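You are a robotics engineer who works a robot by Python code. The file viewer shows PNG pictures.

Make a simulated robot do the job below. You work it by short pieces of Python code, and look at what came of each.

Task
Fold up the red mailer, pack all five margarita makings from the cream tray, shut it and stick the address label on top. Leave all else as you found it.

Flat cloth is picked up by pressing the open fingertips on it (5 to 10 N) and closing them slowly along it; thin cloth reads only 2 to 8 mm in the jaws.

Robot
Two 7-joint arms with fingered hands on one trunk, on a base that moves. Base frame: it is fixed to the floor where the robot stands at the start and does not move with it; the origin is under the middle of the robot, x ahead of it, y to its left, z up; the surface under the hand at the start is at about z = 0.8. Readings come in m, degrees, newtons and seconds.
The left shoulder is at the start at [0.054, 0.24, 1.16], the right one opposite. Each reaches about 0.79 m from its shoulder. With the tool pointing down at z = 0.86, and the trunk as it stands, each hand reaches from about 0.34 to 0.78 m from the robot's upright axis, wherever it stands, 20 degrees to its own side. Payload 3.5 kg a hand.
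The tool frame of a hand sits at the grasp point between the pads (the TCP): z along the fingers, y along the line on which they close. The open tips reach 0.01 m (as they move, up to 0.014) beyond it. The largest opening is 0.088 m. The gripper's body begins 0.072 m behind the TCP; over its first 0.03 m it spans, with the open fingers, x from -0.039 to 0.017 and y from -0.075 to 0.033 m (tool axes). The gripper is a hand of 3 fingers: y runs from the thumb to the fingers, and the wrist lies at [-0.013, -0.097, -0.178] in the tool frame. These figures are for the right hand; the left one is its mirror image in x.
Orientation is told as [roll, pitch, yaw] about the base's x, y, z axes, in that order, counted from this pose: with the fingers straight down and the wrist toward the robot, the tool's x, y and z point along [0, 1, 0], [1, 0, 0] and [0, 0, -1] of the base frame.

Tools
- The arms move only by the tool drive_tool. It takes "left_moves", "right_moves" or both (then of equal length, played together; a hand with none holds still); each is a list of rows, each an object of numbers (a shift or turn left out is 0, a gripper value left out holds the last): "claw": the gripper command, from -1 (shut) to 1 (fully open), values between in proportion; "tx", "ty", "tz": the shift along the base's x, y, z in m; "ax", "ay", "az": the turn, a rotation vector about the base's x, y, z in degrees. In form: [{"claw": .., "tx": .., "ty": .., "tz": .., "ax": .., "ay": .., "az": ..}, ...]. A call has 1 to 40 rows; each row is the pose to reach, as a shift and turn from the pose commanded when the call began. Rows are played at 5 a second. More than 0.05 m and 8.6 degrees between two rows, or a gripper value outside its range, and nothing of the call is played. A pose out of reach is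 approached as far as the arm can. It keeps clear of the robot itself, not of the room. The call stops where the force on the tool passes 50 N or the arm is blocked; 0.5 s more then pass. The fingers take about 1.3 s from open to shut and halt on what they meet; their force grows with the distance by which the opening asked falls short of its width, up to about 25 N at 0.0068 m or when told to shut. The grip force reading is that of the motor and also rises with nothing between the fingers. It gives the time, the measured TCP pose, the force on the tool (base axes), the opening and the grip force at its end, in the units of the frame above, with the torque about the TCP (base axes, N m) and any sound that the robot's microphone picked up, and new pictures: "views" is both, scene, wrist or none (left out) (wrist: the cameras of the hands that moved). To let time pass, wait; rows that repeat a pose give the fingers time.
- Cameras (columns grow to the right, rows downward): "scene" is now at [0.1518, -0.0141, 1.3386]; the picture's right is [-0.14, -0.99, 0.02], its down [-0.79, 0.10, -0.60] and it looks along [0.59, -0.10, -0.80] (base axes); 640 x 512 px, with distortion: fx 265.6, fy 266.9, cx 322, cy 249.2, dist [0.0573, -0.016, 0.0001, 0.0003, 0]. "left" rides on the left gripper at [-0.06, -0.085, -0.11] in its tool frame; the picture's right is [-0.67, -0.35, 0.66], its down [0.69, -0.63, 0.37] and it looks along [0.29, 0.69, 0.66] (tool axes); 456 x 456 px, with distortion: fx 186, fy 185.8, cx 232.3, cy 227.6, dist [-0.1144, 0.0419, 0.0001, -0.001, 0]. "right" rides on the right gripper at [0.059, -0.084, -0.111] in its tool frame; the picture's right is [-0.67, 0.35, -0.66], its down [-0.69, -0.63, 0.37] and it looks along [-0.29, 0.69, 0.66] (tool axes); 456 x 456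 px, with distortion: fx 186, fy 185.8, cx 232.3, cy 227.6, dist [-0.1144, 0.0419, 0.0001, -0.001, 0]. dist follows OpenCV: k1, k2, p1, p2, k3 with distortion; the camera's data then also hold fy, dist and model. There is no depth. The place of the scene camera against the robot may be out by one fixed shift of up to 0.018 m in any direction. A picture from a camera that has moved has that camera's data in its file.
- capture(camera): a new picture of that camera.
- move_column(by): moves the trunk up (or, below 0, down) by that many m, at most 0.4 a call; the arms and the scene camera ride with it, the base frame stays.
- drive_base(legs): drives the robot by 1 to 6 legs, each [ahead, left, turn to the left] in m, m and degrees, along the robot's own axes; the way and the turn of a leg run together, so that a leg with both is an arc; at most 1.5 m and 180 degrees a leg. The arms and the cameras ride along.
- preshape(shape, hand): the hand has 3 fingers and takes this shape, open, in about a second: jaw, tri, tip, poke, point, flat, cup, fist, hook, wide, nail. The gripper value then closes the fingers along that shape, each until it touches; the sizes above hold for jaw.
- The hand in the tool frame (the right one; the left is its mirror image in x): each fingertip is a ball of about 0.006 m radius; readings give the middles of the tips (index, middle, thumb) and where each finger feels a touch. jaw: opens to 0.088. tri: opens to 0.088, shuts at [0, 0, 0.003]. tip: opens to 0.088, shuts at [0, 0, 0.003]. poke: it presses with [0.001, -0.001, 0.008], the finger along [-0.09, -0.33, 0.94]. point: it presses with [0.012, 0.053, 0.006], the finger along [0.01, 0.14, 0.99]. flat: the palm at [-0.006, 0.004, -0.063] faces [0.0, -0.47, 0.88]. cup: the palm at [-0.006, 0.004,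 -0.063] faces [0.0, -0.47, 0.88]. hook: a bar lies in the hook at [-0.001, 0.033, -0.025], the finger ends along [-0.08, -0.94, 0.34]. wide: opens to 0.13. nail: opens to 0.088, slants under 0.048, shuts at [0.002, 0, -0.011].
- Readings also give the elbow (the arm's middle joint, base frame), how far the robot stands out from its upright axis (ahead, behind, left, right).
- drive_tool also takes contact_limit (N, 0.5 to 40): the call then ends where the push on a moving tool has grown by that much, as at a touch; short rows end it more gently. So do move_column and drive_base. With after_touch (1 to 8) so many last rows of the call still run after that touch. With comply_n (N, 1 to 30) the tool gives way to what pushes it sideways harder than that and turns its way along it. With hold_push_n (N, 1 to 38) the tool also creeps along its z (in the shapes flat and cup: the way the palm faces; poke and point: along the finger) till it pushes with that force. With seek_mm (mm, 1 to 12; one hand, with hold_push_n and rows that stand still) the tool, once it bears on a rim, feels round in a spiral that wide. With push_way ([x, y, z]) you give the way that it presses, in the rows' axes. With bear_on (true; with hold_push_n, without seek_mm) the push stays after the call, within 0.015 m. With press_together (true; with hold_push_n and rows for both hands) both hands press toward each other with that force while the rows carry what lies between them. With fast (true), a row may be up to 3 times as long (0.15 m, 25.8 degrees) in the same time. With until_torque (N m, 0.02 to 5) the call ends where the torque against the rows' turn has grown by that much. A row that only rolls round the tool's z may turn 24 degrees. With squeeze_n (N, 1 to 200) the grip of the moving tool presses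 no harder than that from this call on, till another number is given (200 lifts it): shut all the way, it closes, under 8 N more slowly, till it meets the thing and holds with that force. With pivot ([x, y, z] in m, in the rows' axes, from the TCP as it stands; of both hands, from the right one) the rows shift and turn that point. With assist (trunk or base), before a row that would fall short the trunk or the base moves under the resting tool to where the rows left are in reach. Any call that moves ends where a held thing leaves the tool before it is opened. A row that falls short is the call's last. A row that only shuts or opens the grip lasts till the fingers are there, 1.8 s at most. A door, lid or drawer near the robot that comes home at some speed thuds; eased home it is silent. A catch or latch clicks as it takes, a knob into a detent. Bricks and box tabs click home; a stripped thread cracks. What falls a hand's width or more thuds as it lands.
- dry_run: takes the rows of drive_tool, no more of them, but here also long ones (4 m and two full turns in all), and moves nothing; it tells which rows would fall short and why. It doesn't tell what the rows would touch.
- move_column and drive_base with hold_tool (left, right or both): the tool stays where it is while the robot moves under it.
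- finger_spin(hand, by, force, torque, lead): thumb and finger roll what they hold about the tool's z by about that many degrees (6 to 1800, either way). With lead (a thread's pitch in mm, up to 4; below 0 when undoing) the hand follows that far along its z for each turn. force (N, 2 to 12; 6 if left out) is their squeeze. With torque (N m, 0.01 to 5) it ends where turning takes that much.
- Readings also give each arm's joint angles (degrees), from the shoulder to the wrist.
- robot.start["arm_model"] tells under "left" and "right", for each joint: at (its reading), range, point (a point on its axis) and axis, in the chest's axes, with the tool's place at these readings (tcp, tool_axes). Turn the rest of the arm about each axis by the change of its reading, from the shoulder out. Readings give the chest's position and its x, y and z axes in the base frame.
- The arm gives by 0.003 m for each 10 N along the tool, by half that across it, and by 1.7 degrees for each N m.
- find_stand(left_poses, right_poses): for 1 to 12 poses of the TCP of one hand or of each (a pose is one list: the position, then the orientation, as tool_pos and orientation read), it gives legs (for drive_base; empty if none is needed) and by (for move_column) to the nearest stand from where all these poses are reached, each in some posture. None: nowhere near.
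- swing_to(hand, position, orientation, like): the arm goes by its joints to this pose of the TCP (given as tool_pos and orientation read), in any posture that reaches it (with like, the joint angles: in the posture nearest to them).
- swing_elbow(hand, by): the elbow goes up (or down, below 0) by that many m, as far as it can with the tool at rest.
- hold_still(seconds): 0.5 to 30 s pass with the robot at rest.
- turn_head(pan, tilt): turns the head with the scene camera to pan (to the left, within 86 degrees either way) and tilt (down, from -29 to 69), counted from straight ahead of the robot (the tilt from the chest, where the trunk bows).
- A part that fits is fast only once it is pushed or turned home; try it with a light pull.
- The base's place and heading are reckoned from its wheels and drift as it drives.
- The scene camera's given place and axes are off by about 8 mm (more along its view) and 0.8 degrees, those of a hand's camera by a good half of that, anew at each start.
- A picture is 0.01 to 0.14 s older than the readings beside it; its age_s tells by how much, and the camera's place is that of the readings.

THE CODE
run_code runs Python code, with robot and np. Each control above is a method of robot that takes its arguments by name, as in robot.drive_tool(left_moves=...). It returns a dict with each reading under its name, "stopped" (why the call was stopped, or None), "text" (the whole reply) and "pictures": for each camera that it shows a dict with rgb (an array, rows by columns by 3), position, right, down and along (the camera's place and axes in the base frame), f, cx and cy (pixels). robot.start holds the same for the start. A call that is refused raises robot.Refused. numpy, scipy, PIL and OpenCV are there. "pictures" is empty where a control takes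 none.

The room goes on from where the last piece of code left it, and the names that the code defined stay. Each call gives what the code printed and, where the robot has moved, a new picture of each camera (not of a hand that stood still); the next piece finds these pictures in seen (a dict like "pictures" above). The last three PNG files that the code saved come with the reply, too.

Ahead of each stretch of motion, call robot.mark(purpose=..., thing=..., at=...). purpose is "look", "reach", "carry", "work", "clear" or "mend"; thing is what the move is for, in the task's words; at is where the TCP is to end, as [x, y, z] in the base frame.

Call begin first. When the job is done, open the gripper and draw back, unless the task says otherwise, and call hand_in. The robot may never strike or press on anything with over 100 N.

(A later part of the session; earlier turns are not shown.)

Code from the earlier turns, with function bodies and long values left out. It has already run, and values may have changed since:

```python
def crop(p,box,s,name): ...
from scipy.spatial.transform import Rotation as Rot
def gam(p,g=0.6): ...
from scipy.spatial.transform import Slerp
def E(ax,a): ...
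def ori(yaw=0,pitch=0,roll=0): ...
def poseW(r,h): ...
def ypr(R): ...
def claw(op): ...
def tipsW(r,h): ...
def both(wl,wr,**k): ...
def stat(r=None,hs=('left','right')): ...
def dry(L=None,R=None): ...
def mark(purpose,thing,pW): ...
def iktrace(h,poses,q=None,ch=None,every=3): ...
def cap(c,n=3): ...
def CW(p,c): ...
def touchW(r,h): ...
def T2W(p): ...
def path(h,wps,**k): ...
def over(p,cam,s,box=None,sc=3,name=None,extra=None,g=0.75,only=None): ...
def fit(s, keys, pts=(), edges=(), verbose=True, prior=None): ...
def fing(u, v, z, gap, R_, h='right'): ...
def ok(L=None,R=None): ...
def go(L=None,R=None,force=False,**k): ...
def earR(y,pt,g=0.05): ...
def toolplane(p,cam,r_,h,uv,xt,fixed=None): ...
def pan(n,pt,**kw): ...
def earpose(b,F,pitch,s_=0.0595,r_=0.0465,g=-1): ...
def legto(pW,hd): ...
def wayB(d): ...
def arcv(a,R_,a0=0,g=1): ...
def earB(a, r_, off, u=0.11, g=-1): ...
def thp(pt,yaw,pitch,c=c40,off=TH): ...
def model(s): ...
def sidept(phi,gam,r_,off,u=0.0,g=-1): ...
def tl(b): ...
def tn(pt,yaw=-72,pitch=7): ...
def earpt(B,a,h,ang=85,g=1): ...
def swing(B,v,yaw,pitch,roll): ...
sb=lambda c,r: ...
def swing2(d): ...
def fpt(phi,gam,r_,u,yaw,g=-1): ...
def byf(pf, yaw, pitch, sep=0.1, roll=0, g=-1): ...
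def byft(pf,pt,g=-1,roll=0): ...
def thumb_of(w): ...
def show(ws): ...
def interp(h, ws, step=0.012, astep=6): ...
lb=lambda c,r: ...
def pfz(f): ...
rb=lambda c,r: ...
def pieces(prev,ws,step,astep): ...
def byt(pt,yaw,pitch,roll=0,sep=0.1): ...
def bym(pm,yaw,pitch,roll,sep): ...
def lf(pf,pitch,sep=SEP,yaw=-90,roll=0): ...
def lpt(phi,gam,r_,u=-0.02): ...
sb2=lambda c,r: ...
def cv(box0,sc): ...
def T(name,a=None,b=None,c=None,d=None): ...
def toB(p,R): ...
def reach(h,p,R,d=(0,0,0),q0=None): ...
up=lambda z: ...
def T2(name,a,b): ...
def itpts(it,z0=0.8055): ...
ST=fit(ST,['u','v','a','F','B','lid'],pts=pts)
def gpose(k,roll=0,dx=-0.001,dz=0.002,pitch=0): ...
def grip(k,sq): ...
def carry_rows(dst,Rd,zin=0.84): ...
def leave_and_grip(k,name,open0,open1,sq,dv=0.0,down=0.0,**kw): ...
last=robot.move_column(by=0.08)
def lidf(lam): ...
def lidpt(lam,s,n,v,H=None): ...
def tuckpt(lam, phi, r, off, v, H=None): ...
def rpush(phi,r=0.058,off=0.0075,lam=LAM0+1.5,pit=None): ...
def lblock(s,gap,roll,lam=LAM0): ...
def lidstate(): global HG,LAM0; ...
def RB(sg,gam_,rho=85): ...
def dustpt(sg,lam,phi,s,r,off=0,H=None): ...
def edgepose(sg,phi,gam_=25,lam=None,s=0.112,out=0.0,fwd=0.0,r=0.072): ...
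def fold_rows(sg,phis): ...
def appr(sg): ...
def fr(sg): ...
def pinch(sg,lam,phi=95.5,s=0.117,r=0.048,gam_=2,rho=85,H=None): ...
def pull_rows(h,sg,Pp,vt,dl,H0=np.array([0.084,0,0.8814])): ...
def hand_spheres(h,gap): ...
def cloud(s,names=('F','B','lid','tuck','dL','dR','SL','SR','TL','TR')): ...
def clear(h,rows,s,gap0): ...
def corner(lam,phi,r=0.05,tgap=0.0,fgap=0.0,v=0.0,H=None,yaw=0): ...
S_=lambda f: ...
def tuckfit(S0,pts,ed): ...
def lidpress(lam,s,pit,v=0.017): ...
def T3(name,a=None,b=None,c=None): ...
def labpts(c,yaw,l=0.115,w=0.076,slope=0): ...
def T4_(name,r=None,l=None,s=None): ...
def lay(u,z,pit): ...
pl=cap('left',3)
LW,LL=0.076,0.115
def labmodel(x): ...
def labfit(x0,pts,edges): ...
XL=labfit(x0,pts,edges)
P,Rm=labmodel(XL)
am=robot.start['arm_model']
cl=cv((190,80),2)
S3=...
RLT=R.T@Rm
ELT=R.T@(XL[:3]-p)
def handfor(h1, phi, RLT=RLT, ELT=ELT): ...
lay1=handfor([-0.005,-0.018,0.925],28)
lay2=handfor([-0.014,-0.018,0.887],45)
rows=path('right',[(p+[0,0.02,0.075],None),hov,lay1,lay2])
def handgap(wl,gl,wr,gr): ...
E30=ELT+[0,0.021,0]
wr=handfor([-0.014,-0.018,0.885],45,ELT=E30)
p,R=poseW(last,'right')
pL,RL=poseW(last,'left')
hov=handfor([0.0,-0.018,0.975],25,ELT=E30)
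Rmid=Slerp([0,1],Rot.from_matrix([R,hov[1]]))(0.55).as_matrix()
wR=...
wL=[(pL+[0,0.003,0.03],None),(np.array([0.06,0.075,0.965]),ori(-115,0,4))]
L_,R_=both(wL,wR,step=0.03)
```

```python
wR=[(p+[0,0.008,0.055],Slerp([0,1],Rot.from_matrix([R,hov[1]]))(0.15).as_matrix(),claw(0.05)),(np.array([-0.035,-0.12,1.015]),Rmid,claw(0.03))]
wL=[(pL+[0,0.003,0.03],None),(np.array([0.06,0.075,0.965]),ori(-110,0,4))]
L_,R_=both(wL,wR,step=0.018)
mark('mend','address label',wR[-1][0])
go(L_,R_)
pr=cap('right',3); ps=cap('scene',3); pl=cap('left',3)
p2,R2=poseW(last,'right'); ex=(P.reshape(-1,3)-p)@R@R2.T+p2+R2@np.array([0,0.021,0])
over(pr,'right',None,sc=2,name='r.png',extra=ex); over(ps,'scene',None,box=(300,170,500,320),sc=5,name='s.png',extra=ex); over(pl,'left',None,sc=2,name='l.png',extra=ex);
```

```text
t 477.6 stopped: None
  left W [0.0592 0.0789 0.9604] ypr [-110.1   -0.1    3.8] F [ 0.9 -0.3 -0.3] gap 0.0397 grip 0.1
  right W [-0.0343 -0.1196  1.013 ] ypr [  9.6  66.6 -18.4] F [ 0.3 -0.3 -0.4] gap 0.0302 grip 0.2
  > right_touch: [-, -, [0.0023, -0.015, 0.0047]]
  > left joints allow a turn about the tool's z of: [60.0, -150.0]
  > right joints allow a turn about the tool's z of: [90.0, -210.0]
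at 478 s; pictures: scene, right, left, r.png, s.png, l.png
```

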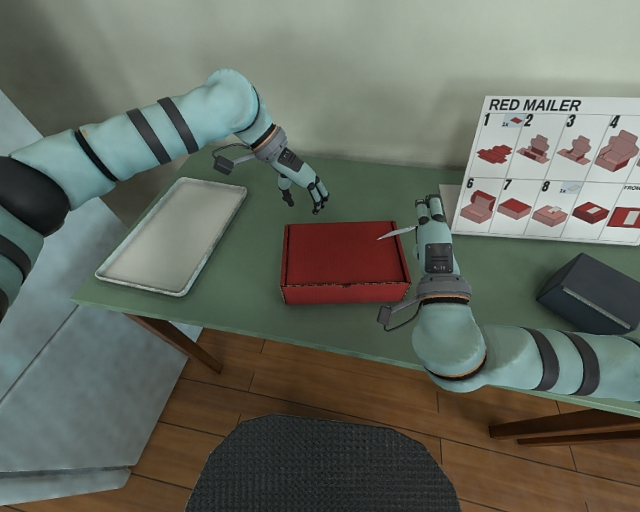

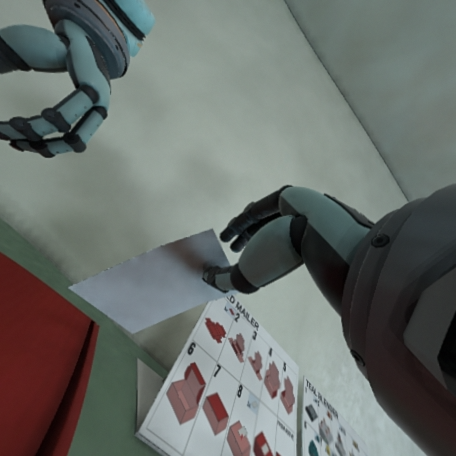

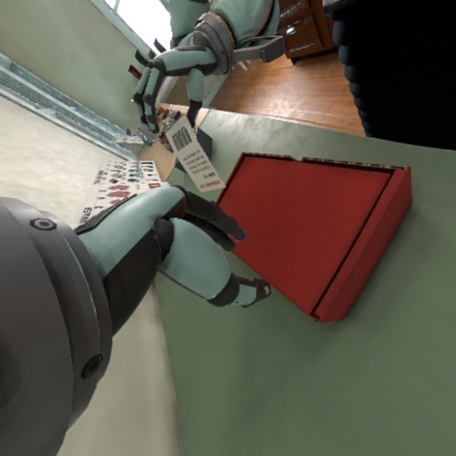

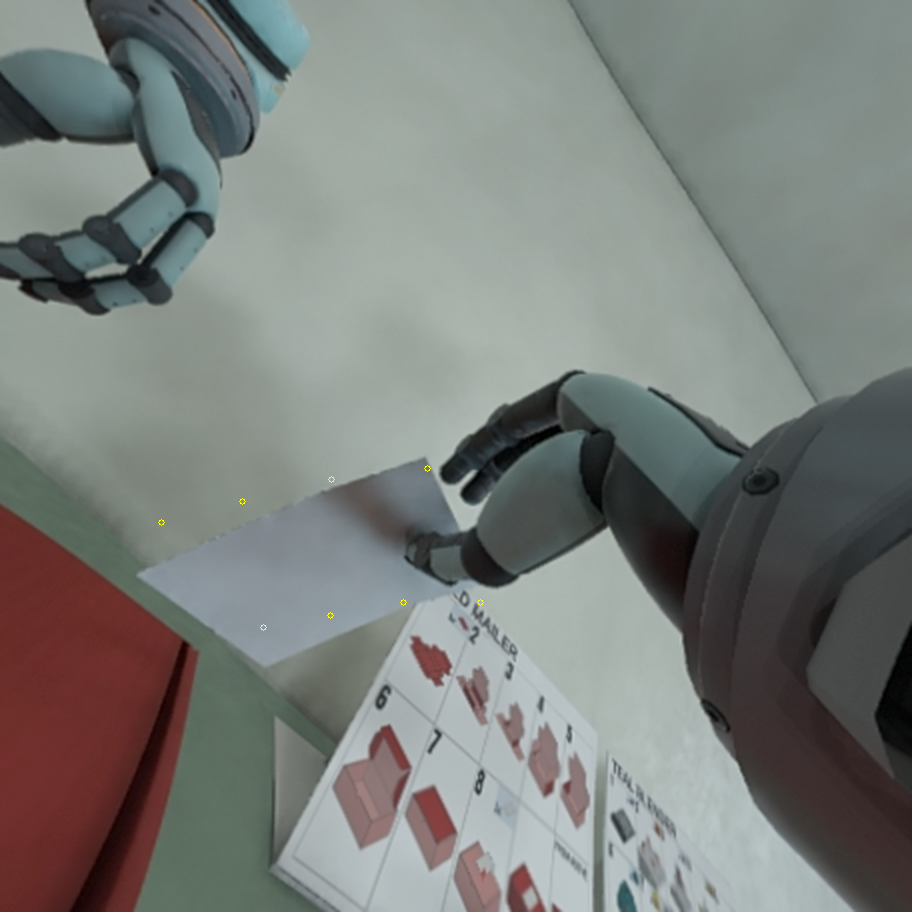

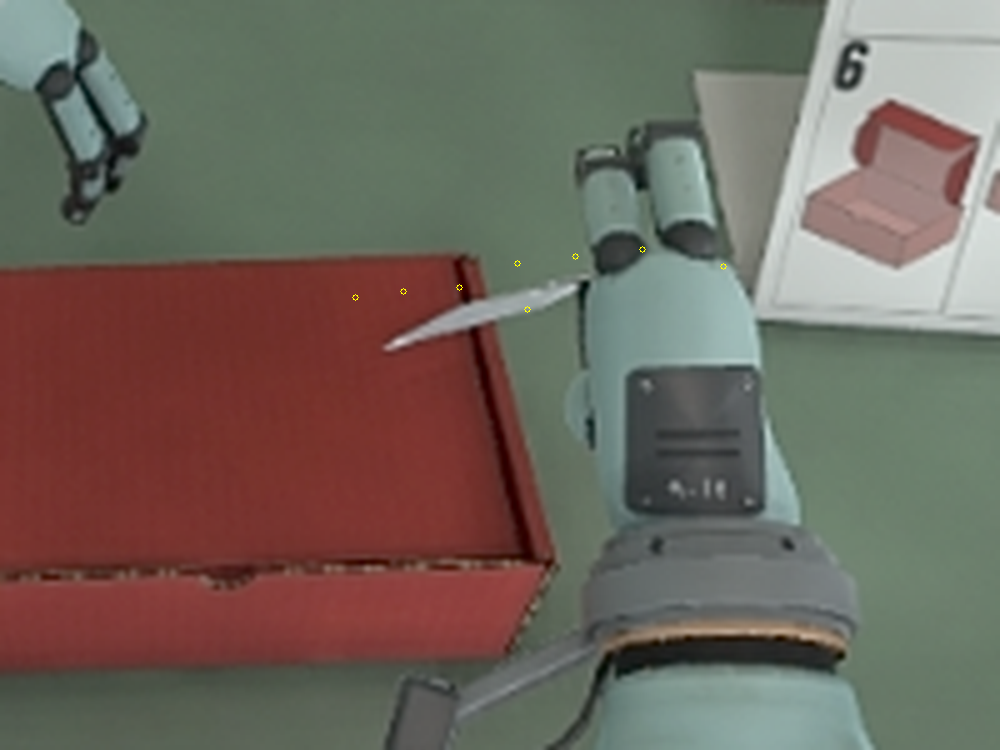

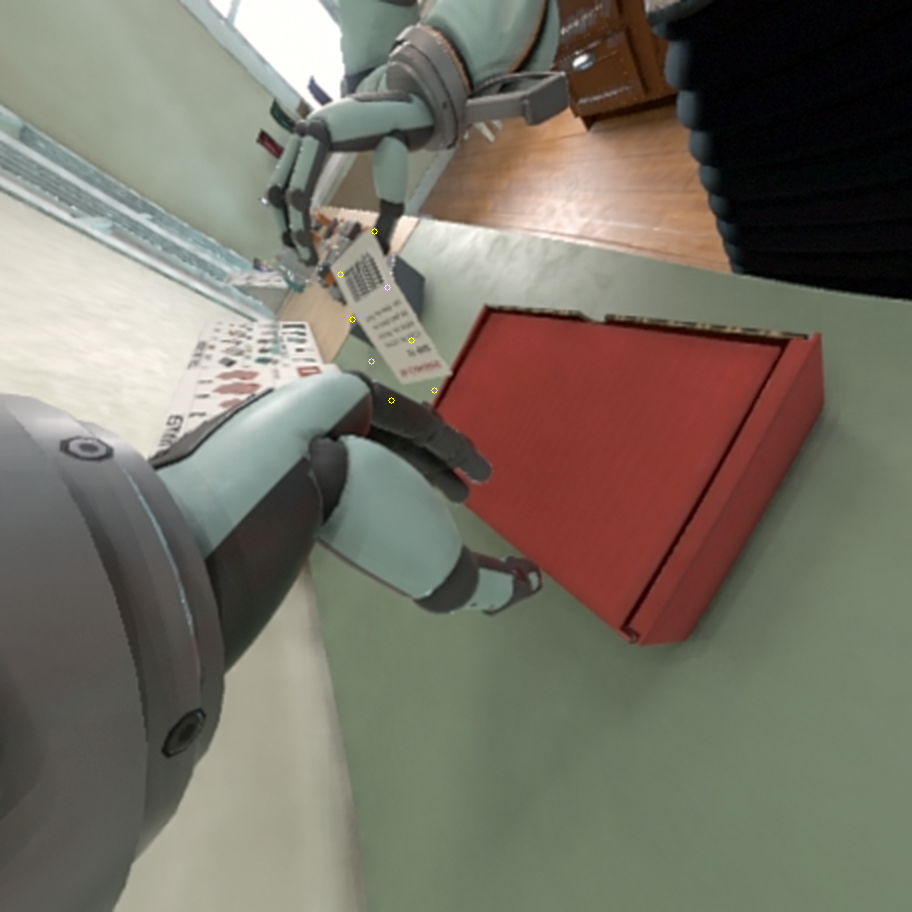

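```python
print(last['right_fingertips'],last['right_touch'])
crop(gam(pr,0.7),(55,210,275,350),4,'r.png')
crop(gam(pl,0.8),(140,85,250,205),7,'l.png')
crop(gam(ps,0.8),(365,205,445,260),10,'s.png')
```

```text
[[0.0041, 0.0209, 0.003], [-0.0089, 0.0213, 0.0025], [0.0, -0.02, 0.0021]] [None, None, [0.0023, -0.015, 0.0047]]
at 478 s; pictures: r.png, l.png, s.png
```

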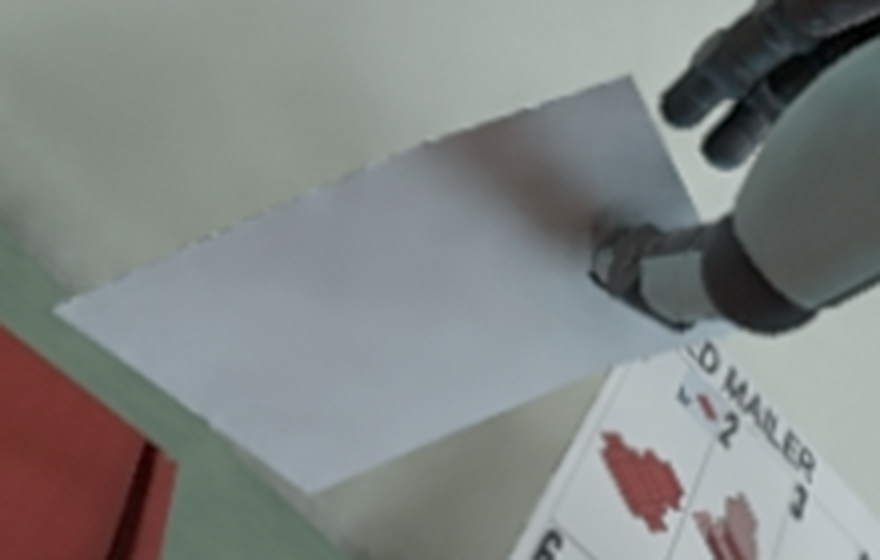

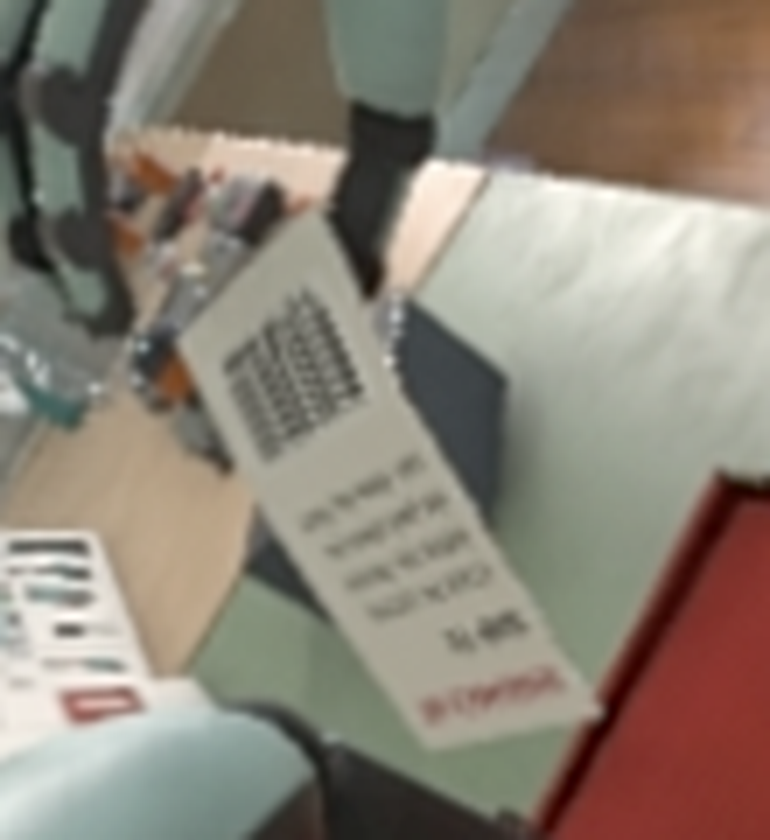

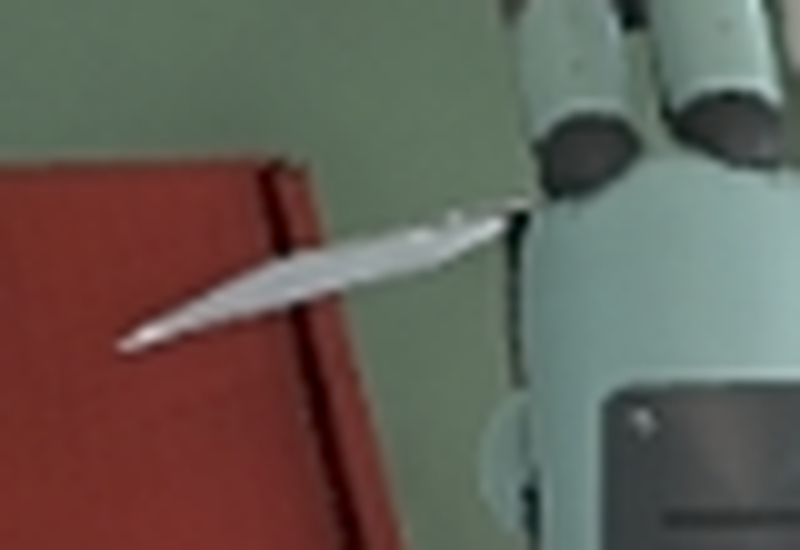

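```python
Rr_,Ss,Ll=CW(pr,'right'),CW(ps,'scene'),CW(pl,'left')
cr=cv((55,210),4); cl=cv((140,85),7); cs=cv((365,205),10)
RLT0,ELT0,Rm0,XL0=RLT,ELT,Rm,XL
x0=np.r_[p2+R2@E30,Rot.from_matrix(R2@RLT).as_rotvec(),10,3]
pts=[(Rr_,3,0,cr(53,310)),(Rr_,3,1,cr(311,494)),(Rr_,0,0,cr(630,73)),(Ll,0,0,cl(318,210)),(Ll,0,1,cl(178,343)),(Ll,3,0,cl(603,712)),(Ll,3,1,cl(428,750)),(Ss,3,0,cs(115,349))]
edges=[(Rr_,0,0,cr(520,112)),(Rr_,1,0,cr(330,184)),(Rr_,2,0,cr(150,265)),(Rr_,0,1,cr(660,352)),(Rr_,1,1,cr(520,404)),(Rr_,2,1,cr(400,457)),(Ll,0,0,cl(365,305)),(Ll,1,0,cl(450,470)),(Ll,1,1,cl(290,548))]
XL=labfit(x0,pts,edges); P,Rm=labmodel(XL); print(P.round(4),XL[6:].round(1))
p,R=poseW(last,'right'); th=tipsW(last,'right')[2]
RLT=R.T@Rm; ELT=R.T@(XL[:3]-p)
print('label axes in tool',RLT.round(3)); print('edge centre in tool',ELT.round(4)); print('thumb centre in label',(Rm.T@(th-XL[:3])).round(4)); print('axes W',Rm.round(3))
print('rel change (tool axes)',Rot.from_matrix(RLT@RLT0.T).as_rotvec(degrees=True).round(1))
print('change in W',Rot.from_matrix(Rm@Rm0.T).as_rotvec(degrees=True).round(1))
for phi in (20,30,40,50,60):
    w=handfor([-0.014,-0.018,0.884],phi,RLT,ELT); print(phi,w[0].round(4),ypr(w[1]),w[1][:,2].round(2),w[1][:,1].round(2)); clear('right',[w],ST,0.03)
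```

```text
res [-0.3  0.3  0.5  0.1  1.  -0.3  0.3 -0.6  0.2  0.1  0.2  1.7  0.4  0.9 -0.8  0.4 -0.5  0.1  0.3  0.2  0.1 -0.1 -0.2 -0.3 -0.4  0.1  0. ]
[[[-0.0551 -0.0873  1.0098]
  [-0.0322 -0.1597  1.007 ]]

 [[-0.032  -0.0788  0.9805]
  [-0.009  -0.1512  0.9777]]

 [[-0.0144 -0.0719  0.9471]
  [ 0.0086 -0.1443  0.9443]]

 [[ 0.0027 -0.0652  0.9135]
  [ 0.0257 -0.1376  0.9107]]] [10.5  0.8]
label axes in tool [[ 0.391  0.894  0.22 ]
 [-0.452 -0.022  0.892]
 [ 0.802 -0.448  0.395]]
edge centre in tool [-0.0045 -0.0081 -0.0061]
thumb centre in label [ 0.0137  0.0006 -0.0064]
axes W [[ 0.604 -0.302  0.738]
 [ 0.221  0.952  0.209]
 [-0.766  0.037  0.642]]
rel change (tool axes) [ 11.1  -1.8 -10.7]
change in W [-17.3  -2.5 -18.8]
20 [-0.0436 -0.0169  0.9061] [-169.7963   83.0202  143.2544] [ 0.89 -0.45  0.1 ] [-0.12 -0.02  0.99]
right -10:F/10
30 [-0.0393 -0.0169  0.9109] [-21.5249  86.6364  -5.1248] [ 0.89 -0.45 -0.06] [ 0.05 -0.02  1.  ]
right -8:lid/9
40 [-0.0342 -0.0169  0.9149] [ -5.415   76.8137 -21.343 ] [ 0.87 -0.45 -0.21] [ 0.23 -0.02  0.97]
right -2:lid/9
50 [-0.0286 -0.0169  0.9179] [ -3.1375  66.8394 -23.7308] [ 0.82 -0.45 -0.36] [ 0.39 -0.02  0.92]
right 6:lid/9
60 [-0.0225 -0.0169  0.9199] [ -2.2561  56.8502 -24.7267] [ 0.74 -0.45 -0.5 ] [ 0.55 -0.02  0.84]
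right 12:lid/2
at 478 s; pictures: none, as the robot has not moved
```

```python
UF,VT,ZL=0.062,-0.018,0.883
yawL=np.degrees(np.arctan2(-Rm[0,1],Rm[1,1])); Qz=E('z',-yawL); print(yawL)
Fc=P[3].mean(0); Rh=Qz@R; ph=np.array([UF,VT,ZL+0.016])-Qz@(Fc-p); print(ph,ypr(Rh))
R_=path('right',[(ph,Rh)],step=0.022)
pL,RL=poseW(last,'left'); print([handgap((pL,RL),0.04,w,0.03) for w in R_])
mark('mend','address label',ph)
go(R=R_)
pr=cap('right',3); ps=cap('scene',3); pl=cap('left',3)
p2,R2=poseW(last,'right'); ex=(P.reshape(-1,3)-p)@R@R2.T+p2; print(ex.round(3),last['right_touch'])
over(pr,'right',None,box=(30,200,280,400),sc=4,name='r.png',extra=ex); over(ps,'scene',None,box=(300,190,420,300),sc=8,name='s.png',extra=ex); over(pl,'left',None,box=(130,40,330,280),sc=4,name='l.png',extra=ex);
```

```text
17.609254822773977
[ 0.0103 -0.0207  0.9999] [ -8.0343  66.6    -18.4   ]
[(143, 6, 0), (121, 6, 0), (99, 6, 0), (77, 6, 0), (60, 6, 0), (51, 6, 0)]
t 479.7 stopped: None
  right W [ 0.0089 -0.0192  1.0014] ypr [ -7.5  66.9 -19. ] F [0.2 0.2 0.7] gap 0.0292 grip 0.1
  > right_touch: [-, -, [0.0006, -0.0173, 0.0053]]
  > right joints allow a turn about the tool's z of: [50.0, -250.0]
[[-0.001  0.018  0.998]
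 [-0.001 -0.058  0.996]
 [ 0.024  0.019  0.969]
 [ 0.024 -0.057  0.966]
 [ 0.043  0.02   0.935]
 [ 0.043 -0.056  0.933]
 [ 0.061  0.021  0.902]
 [ 0.061 -0.055  0.899]] [None, None, [0.0006, -0.0173, 0.0053]]
at 480 s; pictures: scene, right, r.png, s.png, l.png
```

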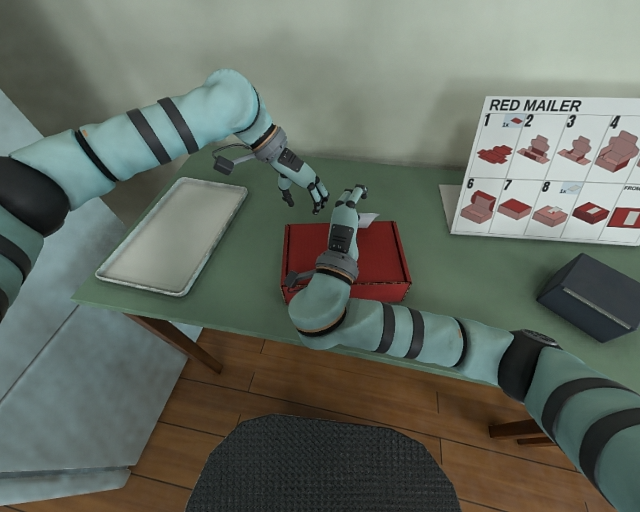

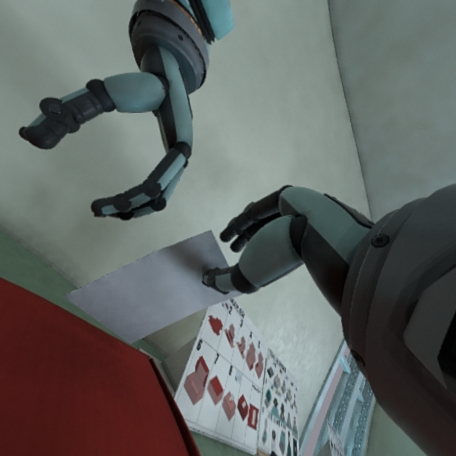

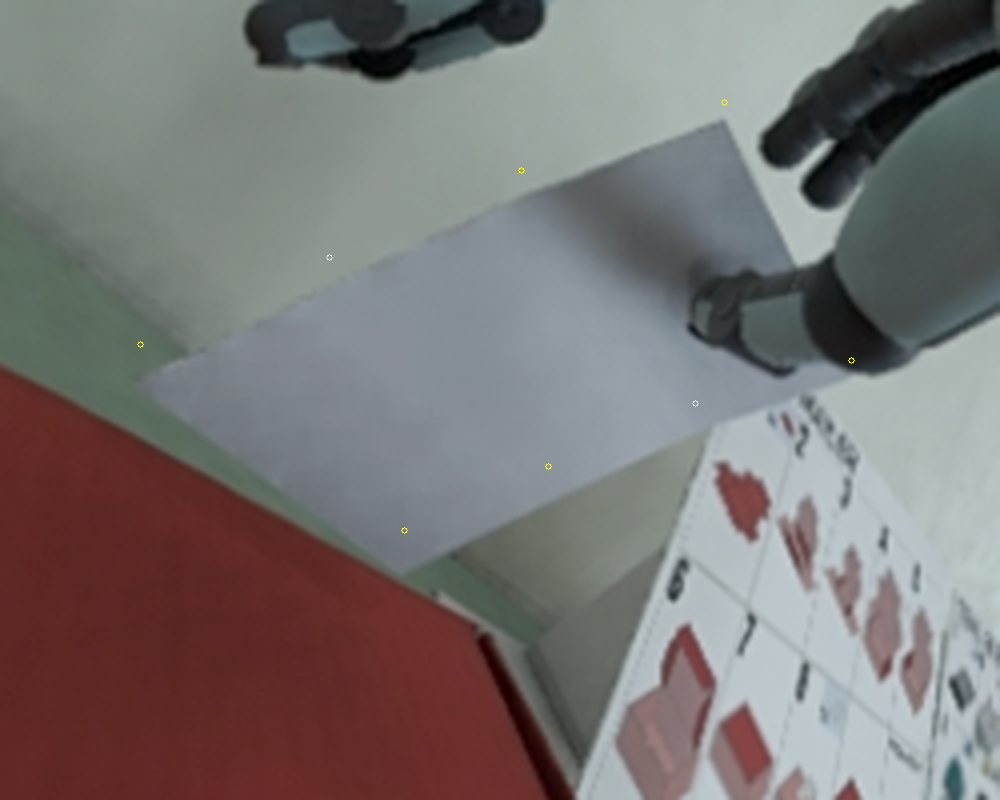

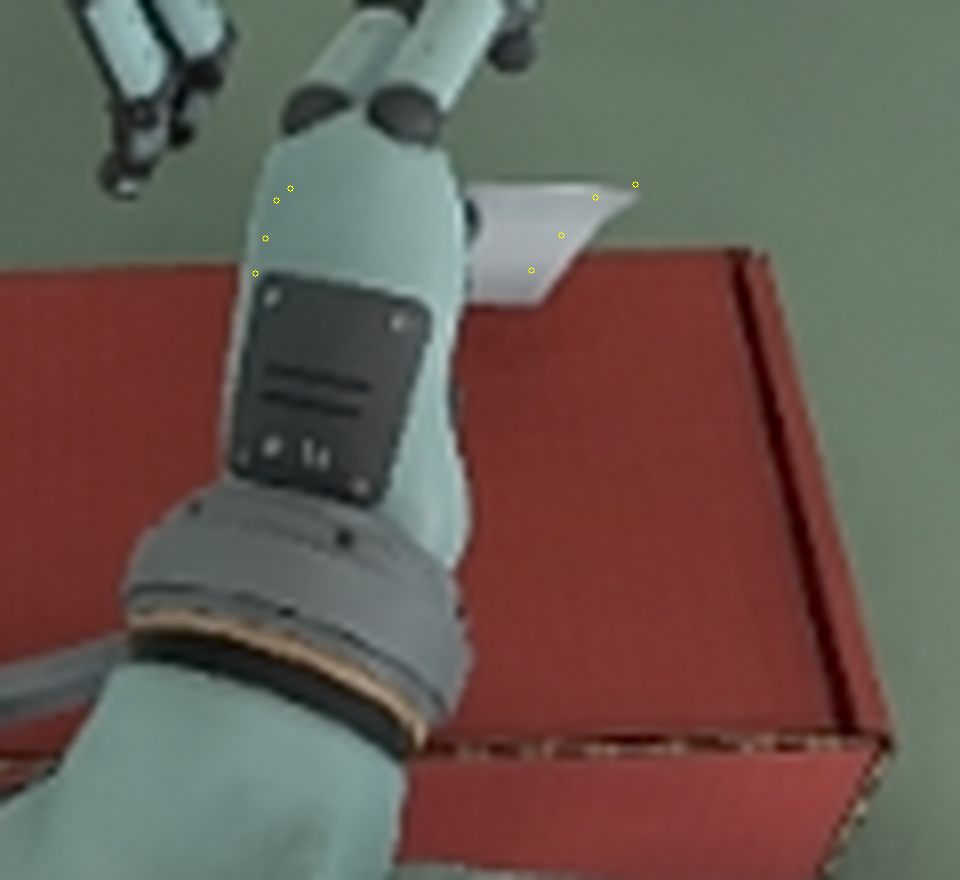

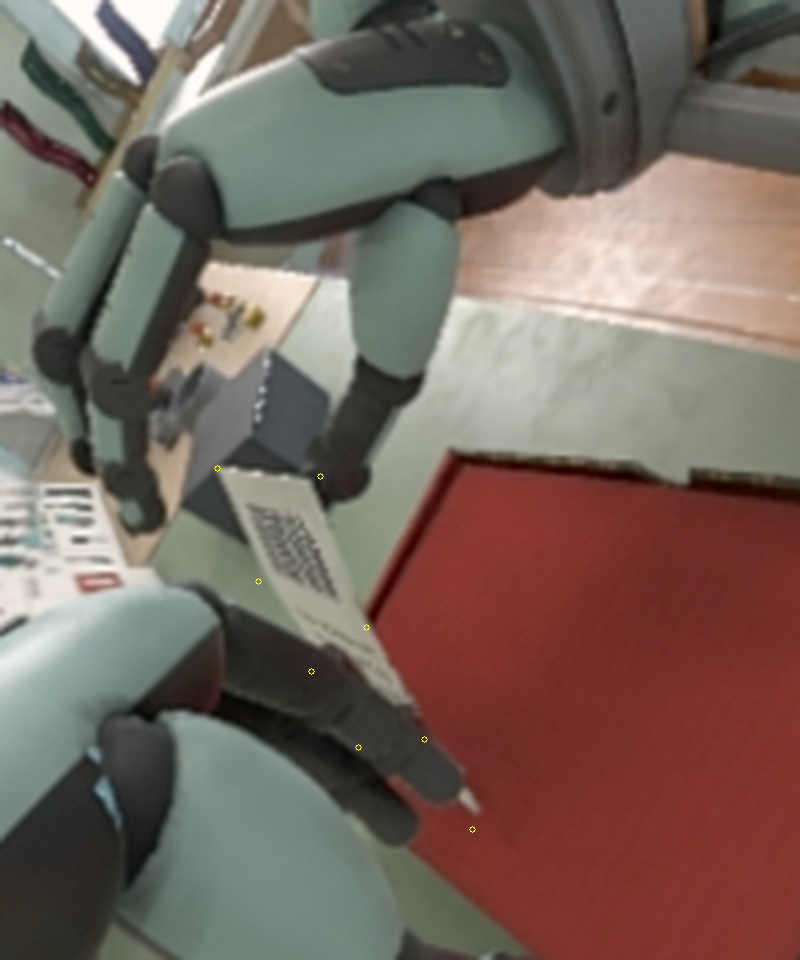

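```python
Rr_,Ss,Ll=CW(pr,'right'),CW(ps,'scene'),CW(pl,'left')
cr=cv((30,200),4); cl=cv((130,40),4); cs=cv((300,190),8)
Rm1=Rm; RLT1=RLT
x0=np.r_[p2+R2@ELT,Rot.from_matrix(R2@RLT).as_rotvec(),10,3]
pts=[(Rr_,3,0,cr(138,379)),(Rr_,3,1,cr(403,573)),(Rr_,0,0,cr(723,119)),(Ll,0,0,cl(306,477)),(Ll,0,1,cl(220,466)),(Ll,3,0,cl(480,815)),(Ss,3,1,cs(538,304)),(Ss,0,1,cs(642,193))]
edges=[(Rr_,0,0,cr(620,158)),(Rr_,1,0,cr(430,236)),(Rr_,2,0,cr(250,326)),(Rr_,0,1,cr(780,402)),(Rr_,1,1,cr(620,469)),(Rr_,2,1,cr(480,536)),(Ll,0,0,cl(340,555)),(Ll,1,0,cl(395,665)),(Ll,0,1,cl(255,555))]
XL=labfit(x0,pts,edges); P,Rm=labmodel(XL); print(P.round(4),XL[6:].round(1))
p,R=poseW(last,'right'); th=tipsW(last,'right')[2]
RLT=R.T@Rm; ELT=R.T@(XL[:3]-p)
print('thumb',th,last['right_fingertips']);print('thumb centre in label',(Rm.T@(th-XL[:3])).round(4)); print('axes W',Rm.round(3))
print('rel change (tool axes)',Rot.from_matrix(RLT@RLT1.T).as_rotvec(degrees=True).round(1))
```

```text
res [-0.6  0.1  0.  -0.4  1.4 -0.7  1.1  0.9  0.   0.3  0.2  0.3  0.6 -0.3  1.   0.1 -0.3  0.7  0.1 -0.1  0.1  0.1 -0.3 -0.8  0.7  0.1 -0. ]
[[[ 0.0002  0.0144  0.9981]
  [-0.0024 -0.0614  0.9939]]

 [[ 0.023   0.0154  0.9672]
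  [ 0.0204 -0.0605  0.963 ]]

 [[ 0.0389  0.0167  0.9324]
  [ 0.0363 -0.0591  0.9282]]

 [[ 0.0568  0.018   0.8985]
  [ 0.0543 -0.0578  0.8943]]] [12.  -3.4]
thumb [ 0.0039 -0.0191  0.9803] [[0.0041, 0.0209, 0.003], [-0.0089, 0.0213, 0.0025], [0.0007, -0.0214, 0.0037]]
thumb centre in label [ 0.0157  0.0037 -0.0055]
axes W [[ 0.594  0.034  0.804]
 [ 0.024  0.998 -0.06 ]
 [-0.804  0.055  0.592]]
rel change (tool axes) [ 4.3 -1.3  0.1]
at 480 s; pictures: none, as the robot has not moved
```

```python
ws=[]
for al,phi in ((63,53.5),(55,54),(45,54.5),(35,55),(25,55.5),(16,56),(8,56.5),(3.5,57),(1.2,57)):
    a=np.radians(al); h1=[UF-0.0764*np.cos(a),VT,ZL+0.0764*np.sin(a)]
    ws.append(handfor(h1,phi,RLT,ELT))
print(ws[0][0],ypr(ws[0][1]),ws[-1][0],ypr(ws[-1][1]))
clear('right',ws,ST,0.03)
mark('mend','address label',ws[-1][0])
go(R=ws,contact_limit=3)
pr=cap('right',3); ps=cap('scene',3); pl=cap('left',3)
tp=labpts(np.array([UF-LL,VT,ZL]),0)
print(last['right_fingertips'],tipsW(last,'right'))
over(pr,'right',None,box=(30,160,300,360),sc=4,name='r.png',extra=tp); over(ps,'scene',None,box=(290,200,420,310),sc=8,name='s.png',extra=tp); over(pl,'left',None,box=(170,80,370,300),sc=4,name='l.png',extra=tp);
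```

```text
[ 0.0144 -0.0131  0.9871] [  1.8544  67.1484 -27.0779] [-0.0251 -0.0131  0.9213] [  1.6224  63.65   -26.8229]
right 36:lid/15 34:F/15 32:F/15 30:F/15 29:F/15 29:F/15 19:lid/9 13:lid/9 10:lid/9
t 484.4 stopped: None
  right W [-0.0226 -0.0141  0.9197] ypr [  1.4  63.7 -26.4] F [-0.5 -0.6 -0.8] gap 0.03 grip 0.1
  > right_touch: [-, -, [0.0014, -0.017, 0.0054]]
  > right joints allow a turn about the tool's z of: [40.0, -240.0]
[[0.0041, 0.0209, 0.003], [-0.0089, 0.0213, 0.0025], [-0.0007, -0.022, 0.0014]] [[-0.0094 -0.0114  0.9364]
 [-0.0145 -0.023   0.9396]
 [-0.0315 -0.0156  0.8996]]
at 484 s; pictures: scene, right, r.png, s.png, l.png
```

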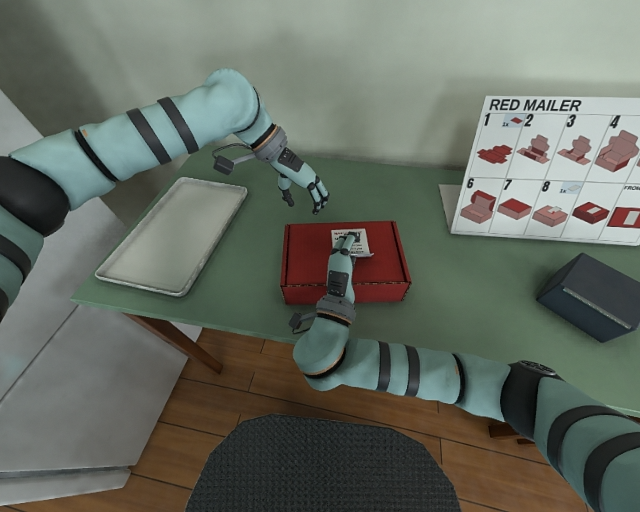

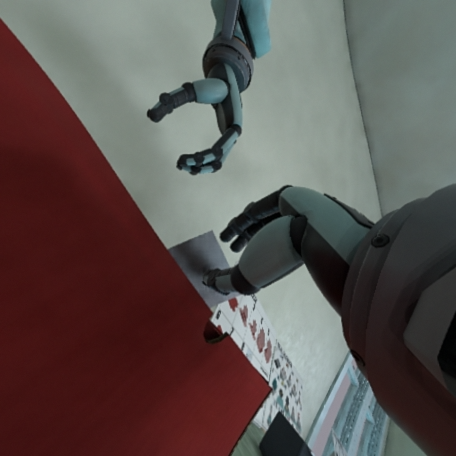

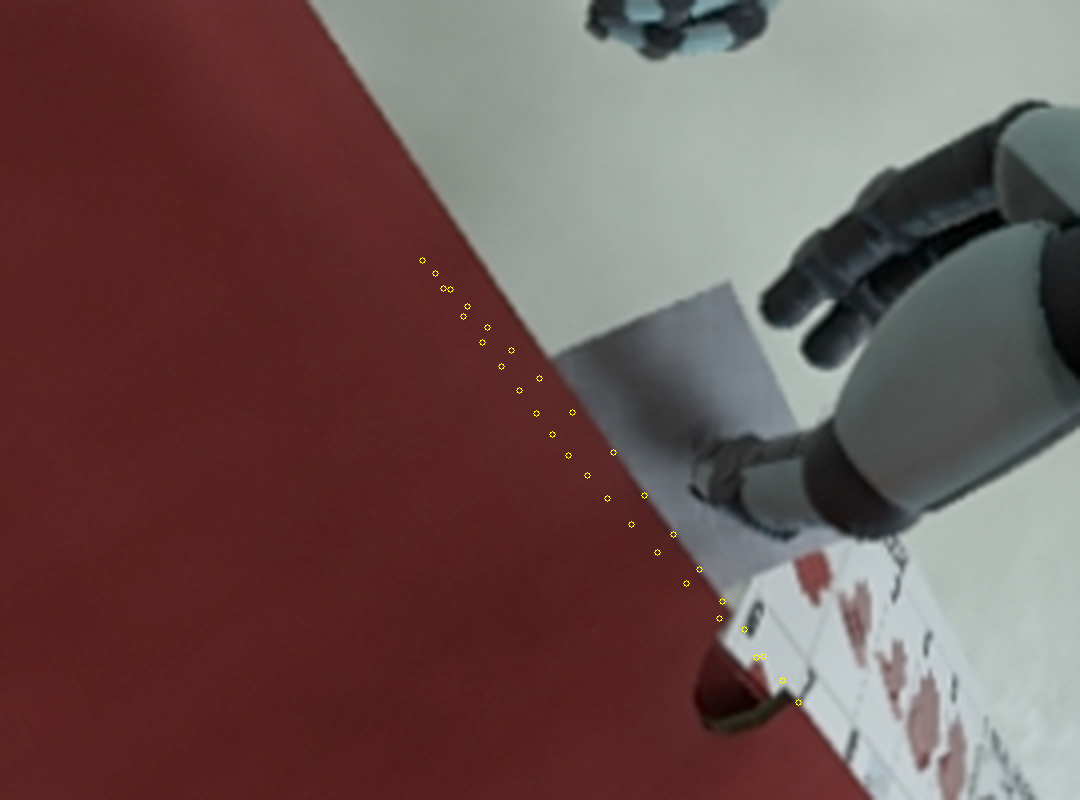

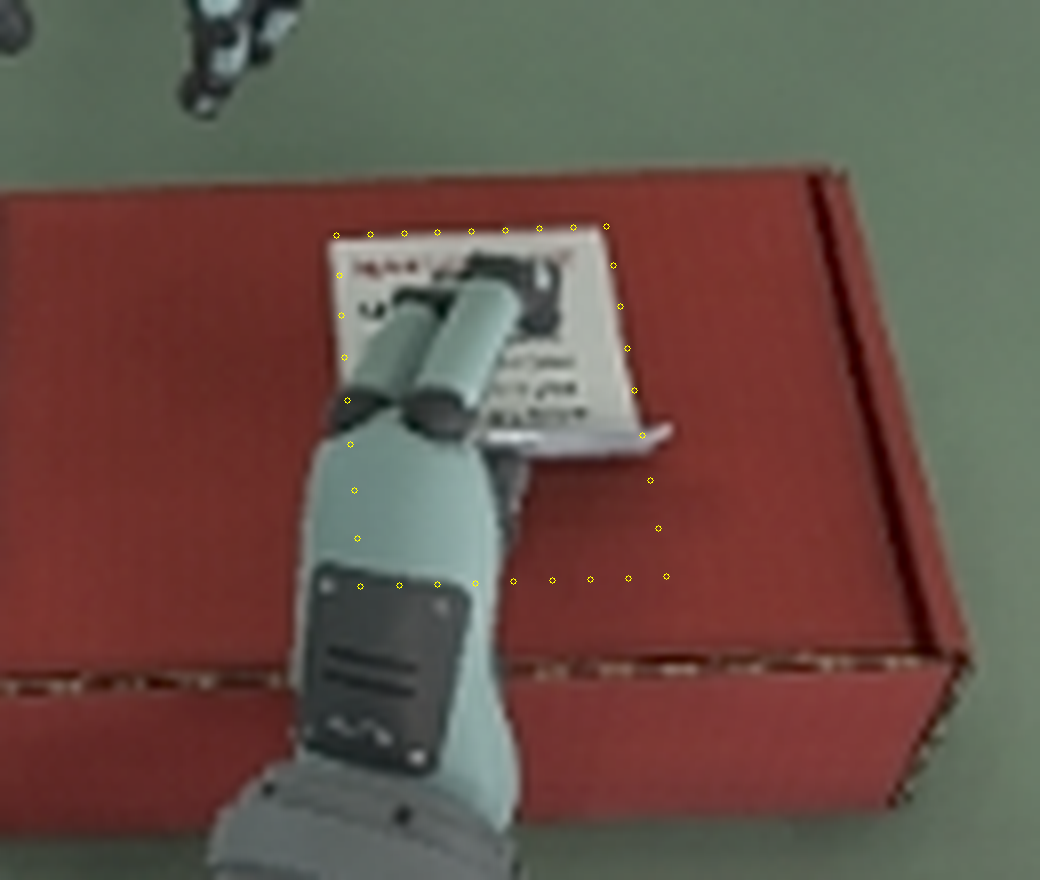

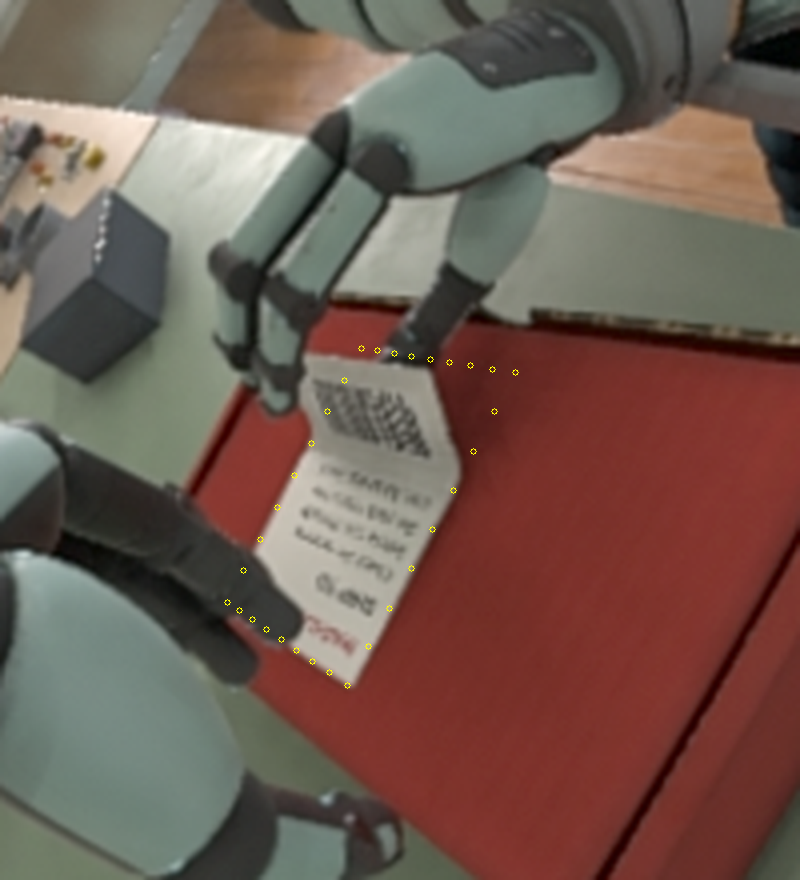

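```python
wr=poseW(last,'right'); pL,RL=poseW(last,'left'); tl=np.array(last['left_fingertips']); print(tl)
for yaw,rl,pt,u0 in ((-120,-10,0,0.02),(-120,-12,2,0.02),(-115,-12,2,0.02),(-110,-15,2,0.018),(-90,-20,3,0.008),(-100,-18,3,0.012)):
    Rl=ori(yaw,pt,rl); w=(np.array([u0,VT,0.891]),Rl)
    print(yaw,rl,u0,handgap(w,0.04,wr,0.03),(w[0]+tl@Rl.T).round(4).tolist()); iktrace('left',path('left',[w]),every=99)
```

```text
[[-0.0052  0.0254  0.004 ]
 [ 0.009   0.026   0.0029]
 [-0.0003 -0.0264  0.002 ]]
-120 -10 0.02 (17, 7, 1) [[0.0023, -0.0371, 0.888], [0.0142, -0.0447, 0.8866], [0.0326, 0.0052, 0.8891]]
   left 0 [0.049 0.054 0.943] [ 78.  40. -62.  74. 136. -86. -38.] err 0.0 0.0 elbow [-0.09  0.36  1.12]
   left 3 [ 0.02  -0.018  0.891] [ 81.  20. -66.  51. 142. -96. -41.] err 0.0 0.0 elbow [-0.09  0.25  1.1 ]
-120 -12 0.02 (18, 5, 1) [[0.0021, -0.0371, 0.8891], [0.014, -0.0447, 0.8872], [0.0325, 0.0051, 0.8882]]
   left 0 [0.049 0.054 0.943] [ 78.  40. -62.  73. 137. -86. -38.] err 0.0 0.0 elbow [-0.09  0.35  1.12]
   left 3 [ 0.02  -0.018  0.891] [ 81.  19. -66.  46. 146. -99. -41.] err 0.0 0.0 elbow [-0.09  0.24  1.1 ]
-115 -12 0.02 (21, 5, 1) [[0.0039, -0.0386, 0.8891], [0.0164, -0.0452, 0.8872], [0.0305, 0.0062, 0.8882]]
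   left 0 [0.049 0.054 0.943] [ 78.  40. -62.  74. 136. -85. -37.] err 0.0 0.0 elbow [-0.09  0.36  1.12]
   left 3 [ 0.02  -0.018  0.891] [ 80.  21. -66.  51. 143. -93. -38.] err 0.0 0.0 elbow [-0.09  0.26  1.09]
-110 -15 0.018 (24, 5, 1) [[0.0036, -0.0399, 0.8894], [0.0165, -0.0453, 0.8868], [0.0262, 0.007, 0.8882]]
   left 0 [0.049 0.054 0.943] [ 78.  41. -62.  74. 136. -85. -36.] err 0.0 0.0 elbow [-0.09  0.36  1.12]
   left 3 [ 0.018 -0.018  0.891] [ 79.  22. -66.  52. 143. -91. -34.] err 0.0 0.0 elbow [-0.09  0.26  1.09]
-90 -20 0.008 (24, 10, 0) [[0.0017, -0.0435, 0.8904], [0.0155, -0.0443, 0.8866], [0.007, 0.0083, 0.8878]]
   left 0 [0.051 0.063 0.949] [ 77.  44. -62.  78. 134. -82. -34.] err 0.0 0.0 elbow [-0.09  0.37  1.12]
   left 4 [ 0.008 -0.018  0.891] [ 75.  31. -67.  68. 135. -73. -18.] err 0.0 0.0 elbow [-0.09  0.31  1.09]
-100 -18 0.012 (25, 7, 1) [[0.0015, -0.042, 0.8901], [0.015, -0.0452, 0.8868], [0.0157, 0.008, 0.8878]]
   left 0 [0.047 0.054 0.943] [ 77.  41. -62.  75. 135. -83. -34.] err 0.0 0.0 elbow [-0.09  0.36  1.12]
   left 3 [ 0.012 -0.018  0.891] [ 77.  26. -66.  60. 140. -82. -26.] err 0.0 0.0 elbow [-0.09  0.29  1.09]
at 484 s; pictures: none, as the robot has not moved
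```

```python
Rl=ori(-120,1.5,-7); u0=0.021
wL=[(np.array([0.045,0.012,0.925]),Rl),(np.array([u0+0.002,VT,0.902]),Rl),(np.array([u0,VT,0.8945]),Rl)]
L_=path('left',wL,step=0.025); print([handgap(w,0.04,wr,0.03) for w in L_]); print((wL[-1][0]+tl@Rl.T).round(4))
mark('reach','address label',wL[-1][0]); go(L=L_)
mark('work','address label',[u0,VT,0.889])
pL,RL=poseW(last,'left')
go(L=[(pL,RL)]*8,hold_push_n=18,bear_on=True,push_way=[0,0,-1])
stat(); print(touchW(last,'left'),last['right_fingertips'],last['right_wrist_torque'])
pr=cap('right',3); ps=cap('scene',3); pl=cap('left',3)
over(pr,'right',None,box=(30,160,300,360),sc=4,name='r.png'); over(ps,'scene',None,box=(290,200,420,310),sc=8,name='s.png',extra=tp); over(pl,'left',None,box=(170,130,400,360),sc=4,name='l.png',extra=tp);
```

```text
[(43, 5, 5), (29, 5, 3), (19, 3, 0), (13, 5, 1), (14, 5, 1), (15, 5, 1)]
[[ 0.0034 -0.0372  0.8918]
 [ 0.0154 -0.0449  0.8912]
 [ 0.0337  0.0051  0.8919]]
t 486.1 stopped: None
  left W [ 0.0213 -0.0192  0.8974] ypr [-120.     1.8   -6.9] F [-0.7 -0.3  0.2] gap 0.0397 grip 0.0
  > right_touch: [-, -, [0.0018, -0.0172, 0.0063]]
  > left joints allow a turn about the tool's z of: [20.0, -190.0]
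t 487.8 stopped: None
  left W [ 0.0212 -0.0206  0.8916] ypr [-120.1    1.2   -6.6] F [ 1.   1.1 18.6] gap 0.0405 grip 0.0
  > left_mean force: [0.74, 0.47, 14.24]
  > left_still pressing with: 18
  > left_touch: [-, -, [0.0045, -0.0298, 0.0097]]
  > right_mean force: [0.34, 0.09, -0.22]
  > left joints allow a turn about the tool's z of: [20.0, -190.0]
t 487.8 stopped: None
  left W [ 0.0212 -0.0206  0.8916] ypr [-120.1    1.2   -6.6] F [ 1.   1.1 18.6] gap 0.0405 grip 0.0
  right W [-0.0249 -0.0142  0.9211] ypr [  1.3  63.7 -26.5] F [-0.1  0.5 -0.3] gap 0.0281 grip 0.0
  > left_mean force: [0.74, 0.47, 14.24]
  > left_still pressing with: 18
  > left_touch: [-, -, [0.0045, -0.0298, 0.0097]]
  > right_mean force: [0.34, 0.09, -0.22]
  > left joints allow a turn about the tool's z of: [20.0, -190.0]
[None, None, array([0.0389, 0.0033, 0.8808])] [[0.0041, 0.0209, 0.003], [-0.0089, 0.0213, 0.0025], [0.0001, -0.0213, 0.0022]] [0.0, -0.05, 0.0]
at 488 s; pictures: scene, left, r.png, s.png, l.png
```

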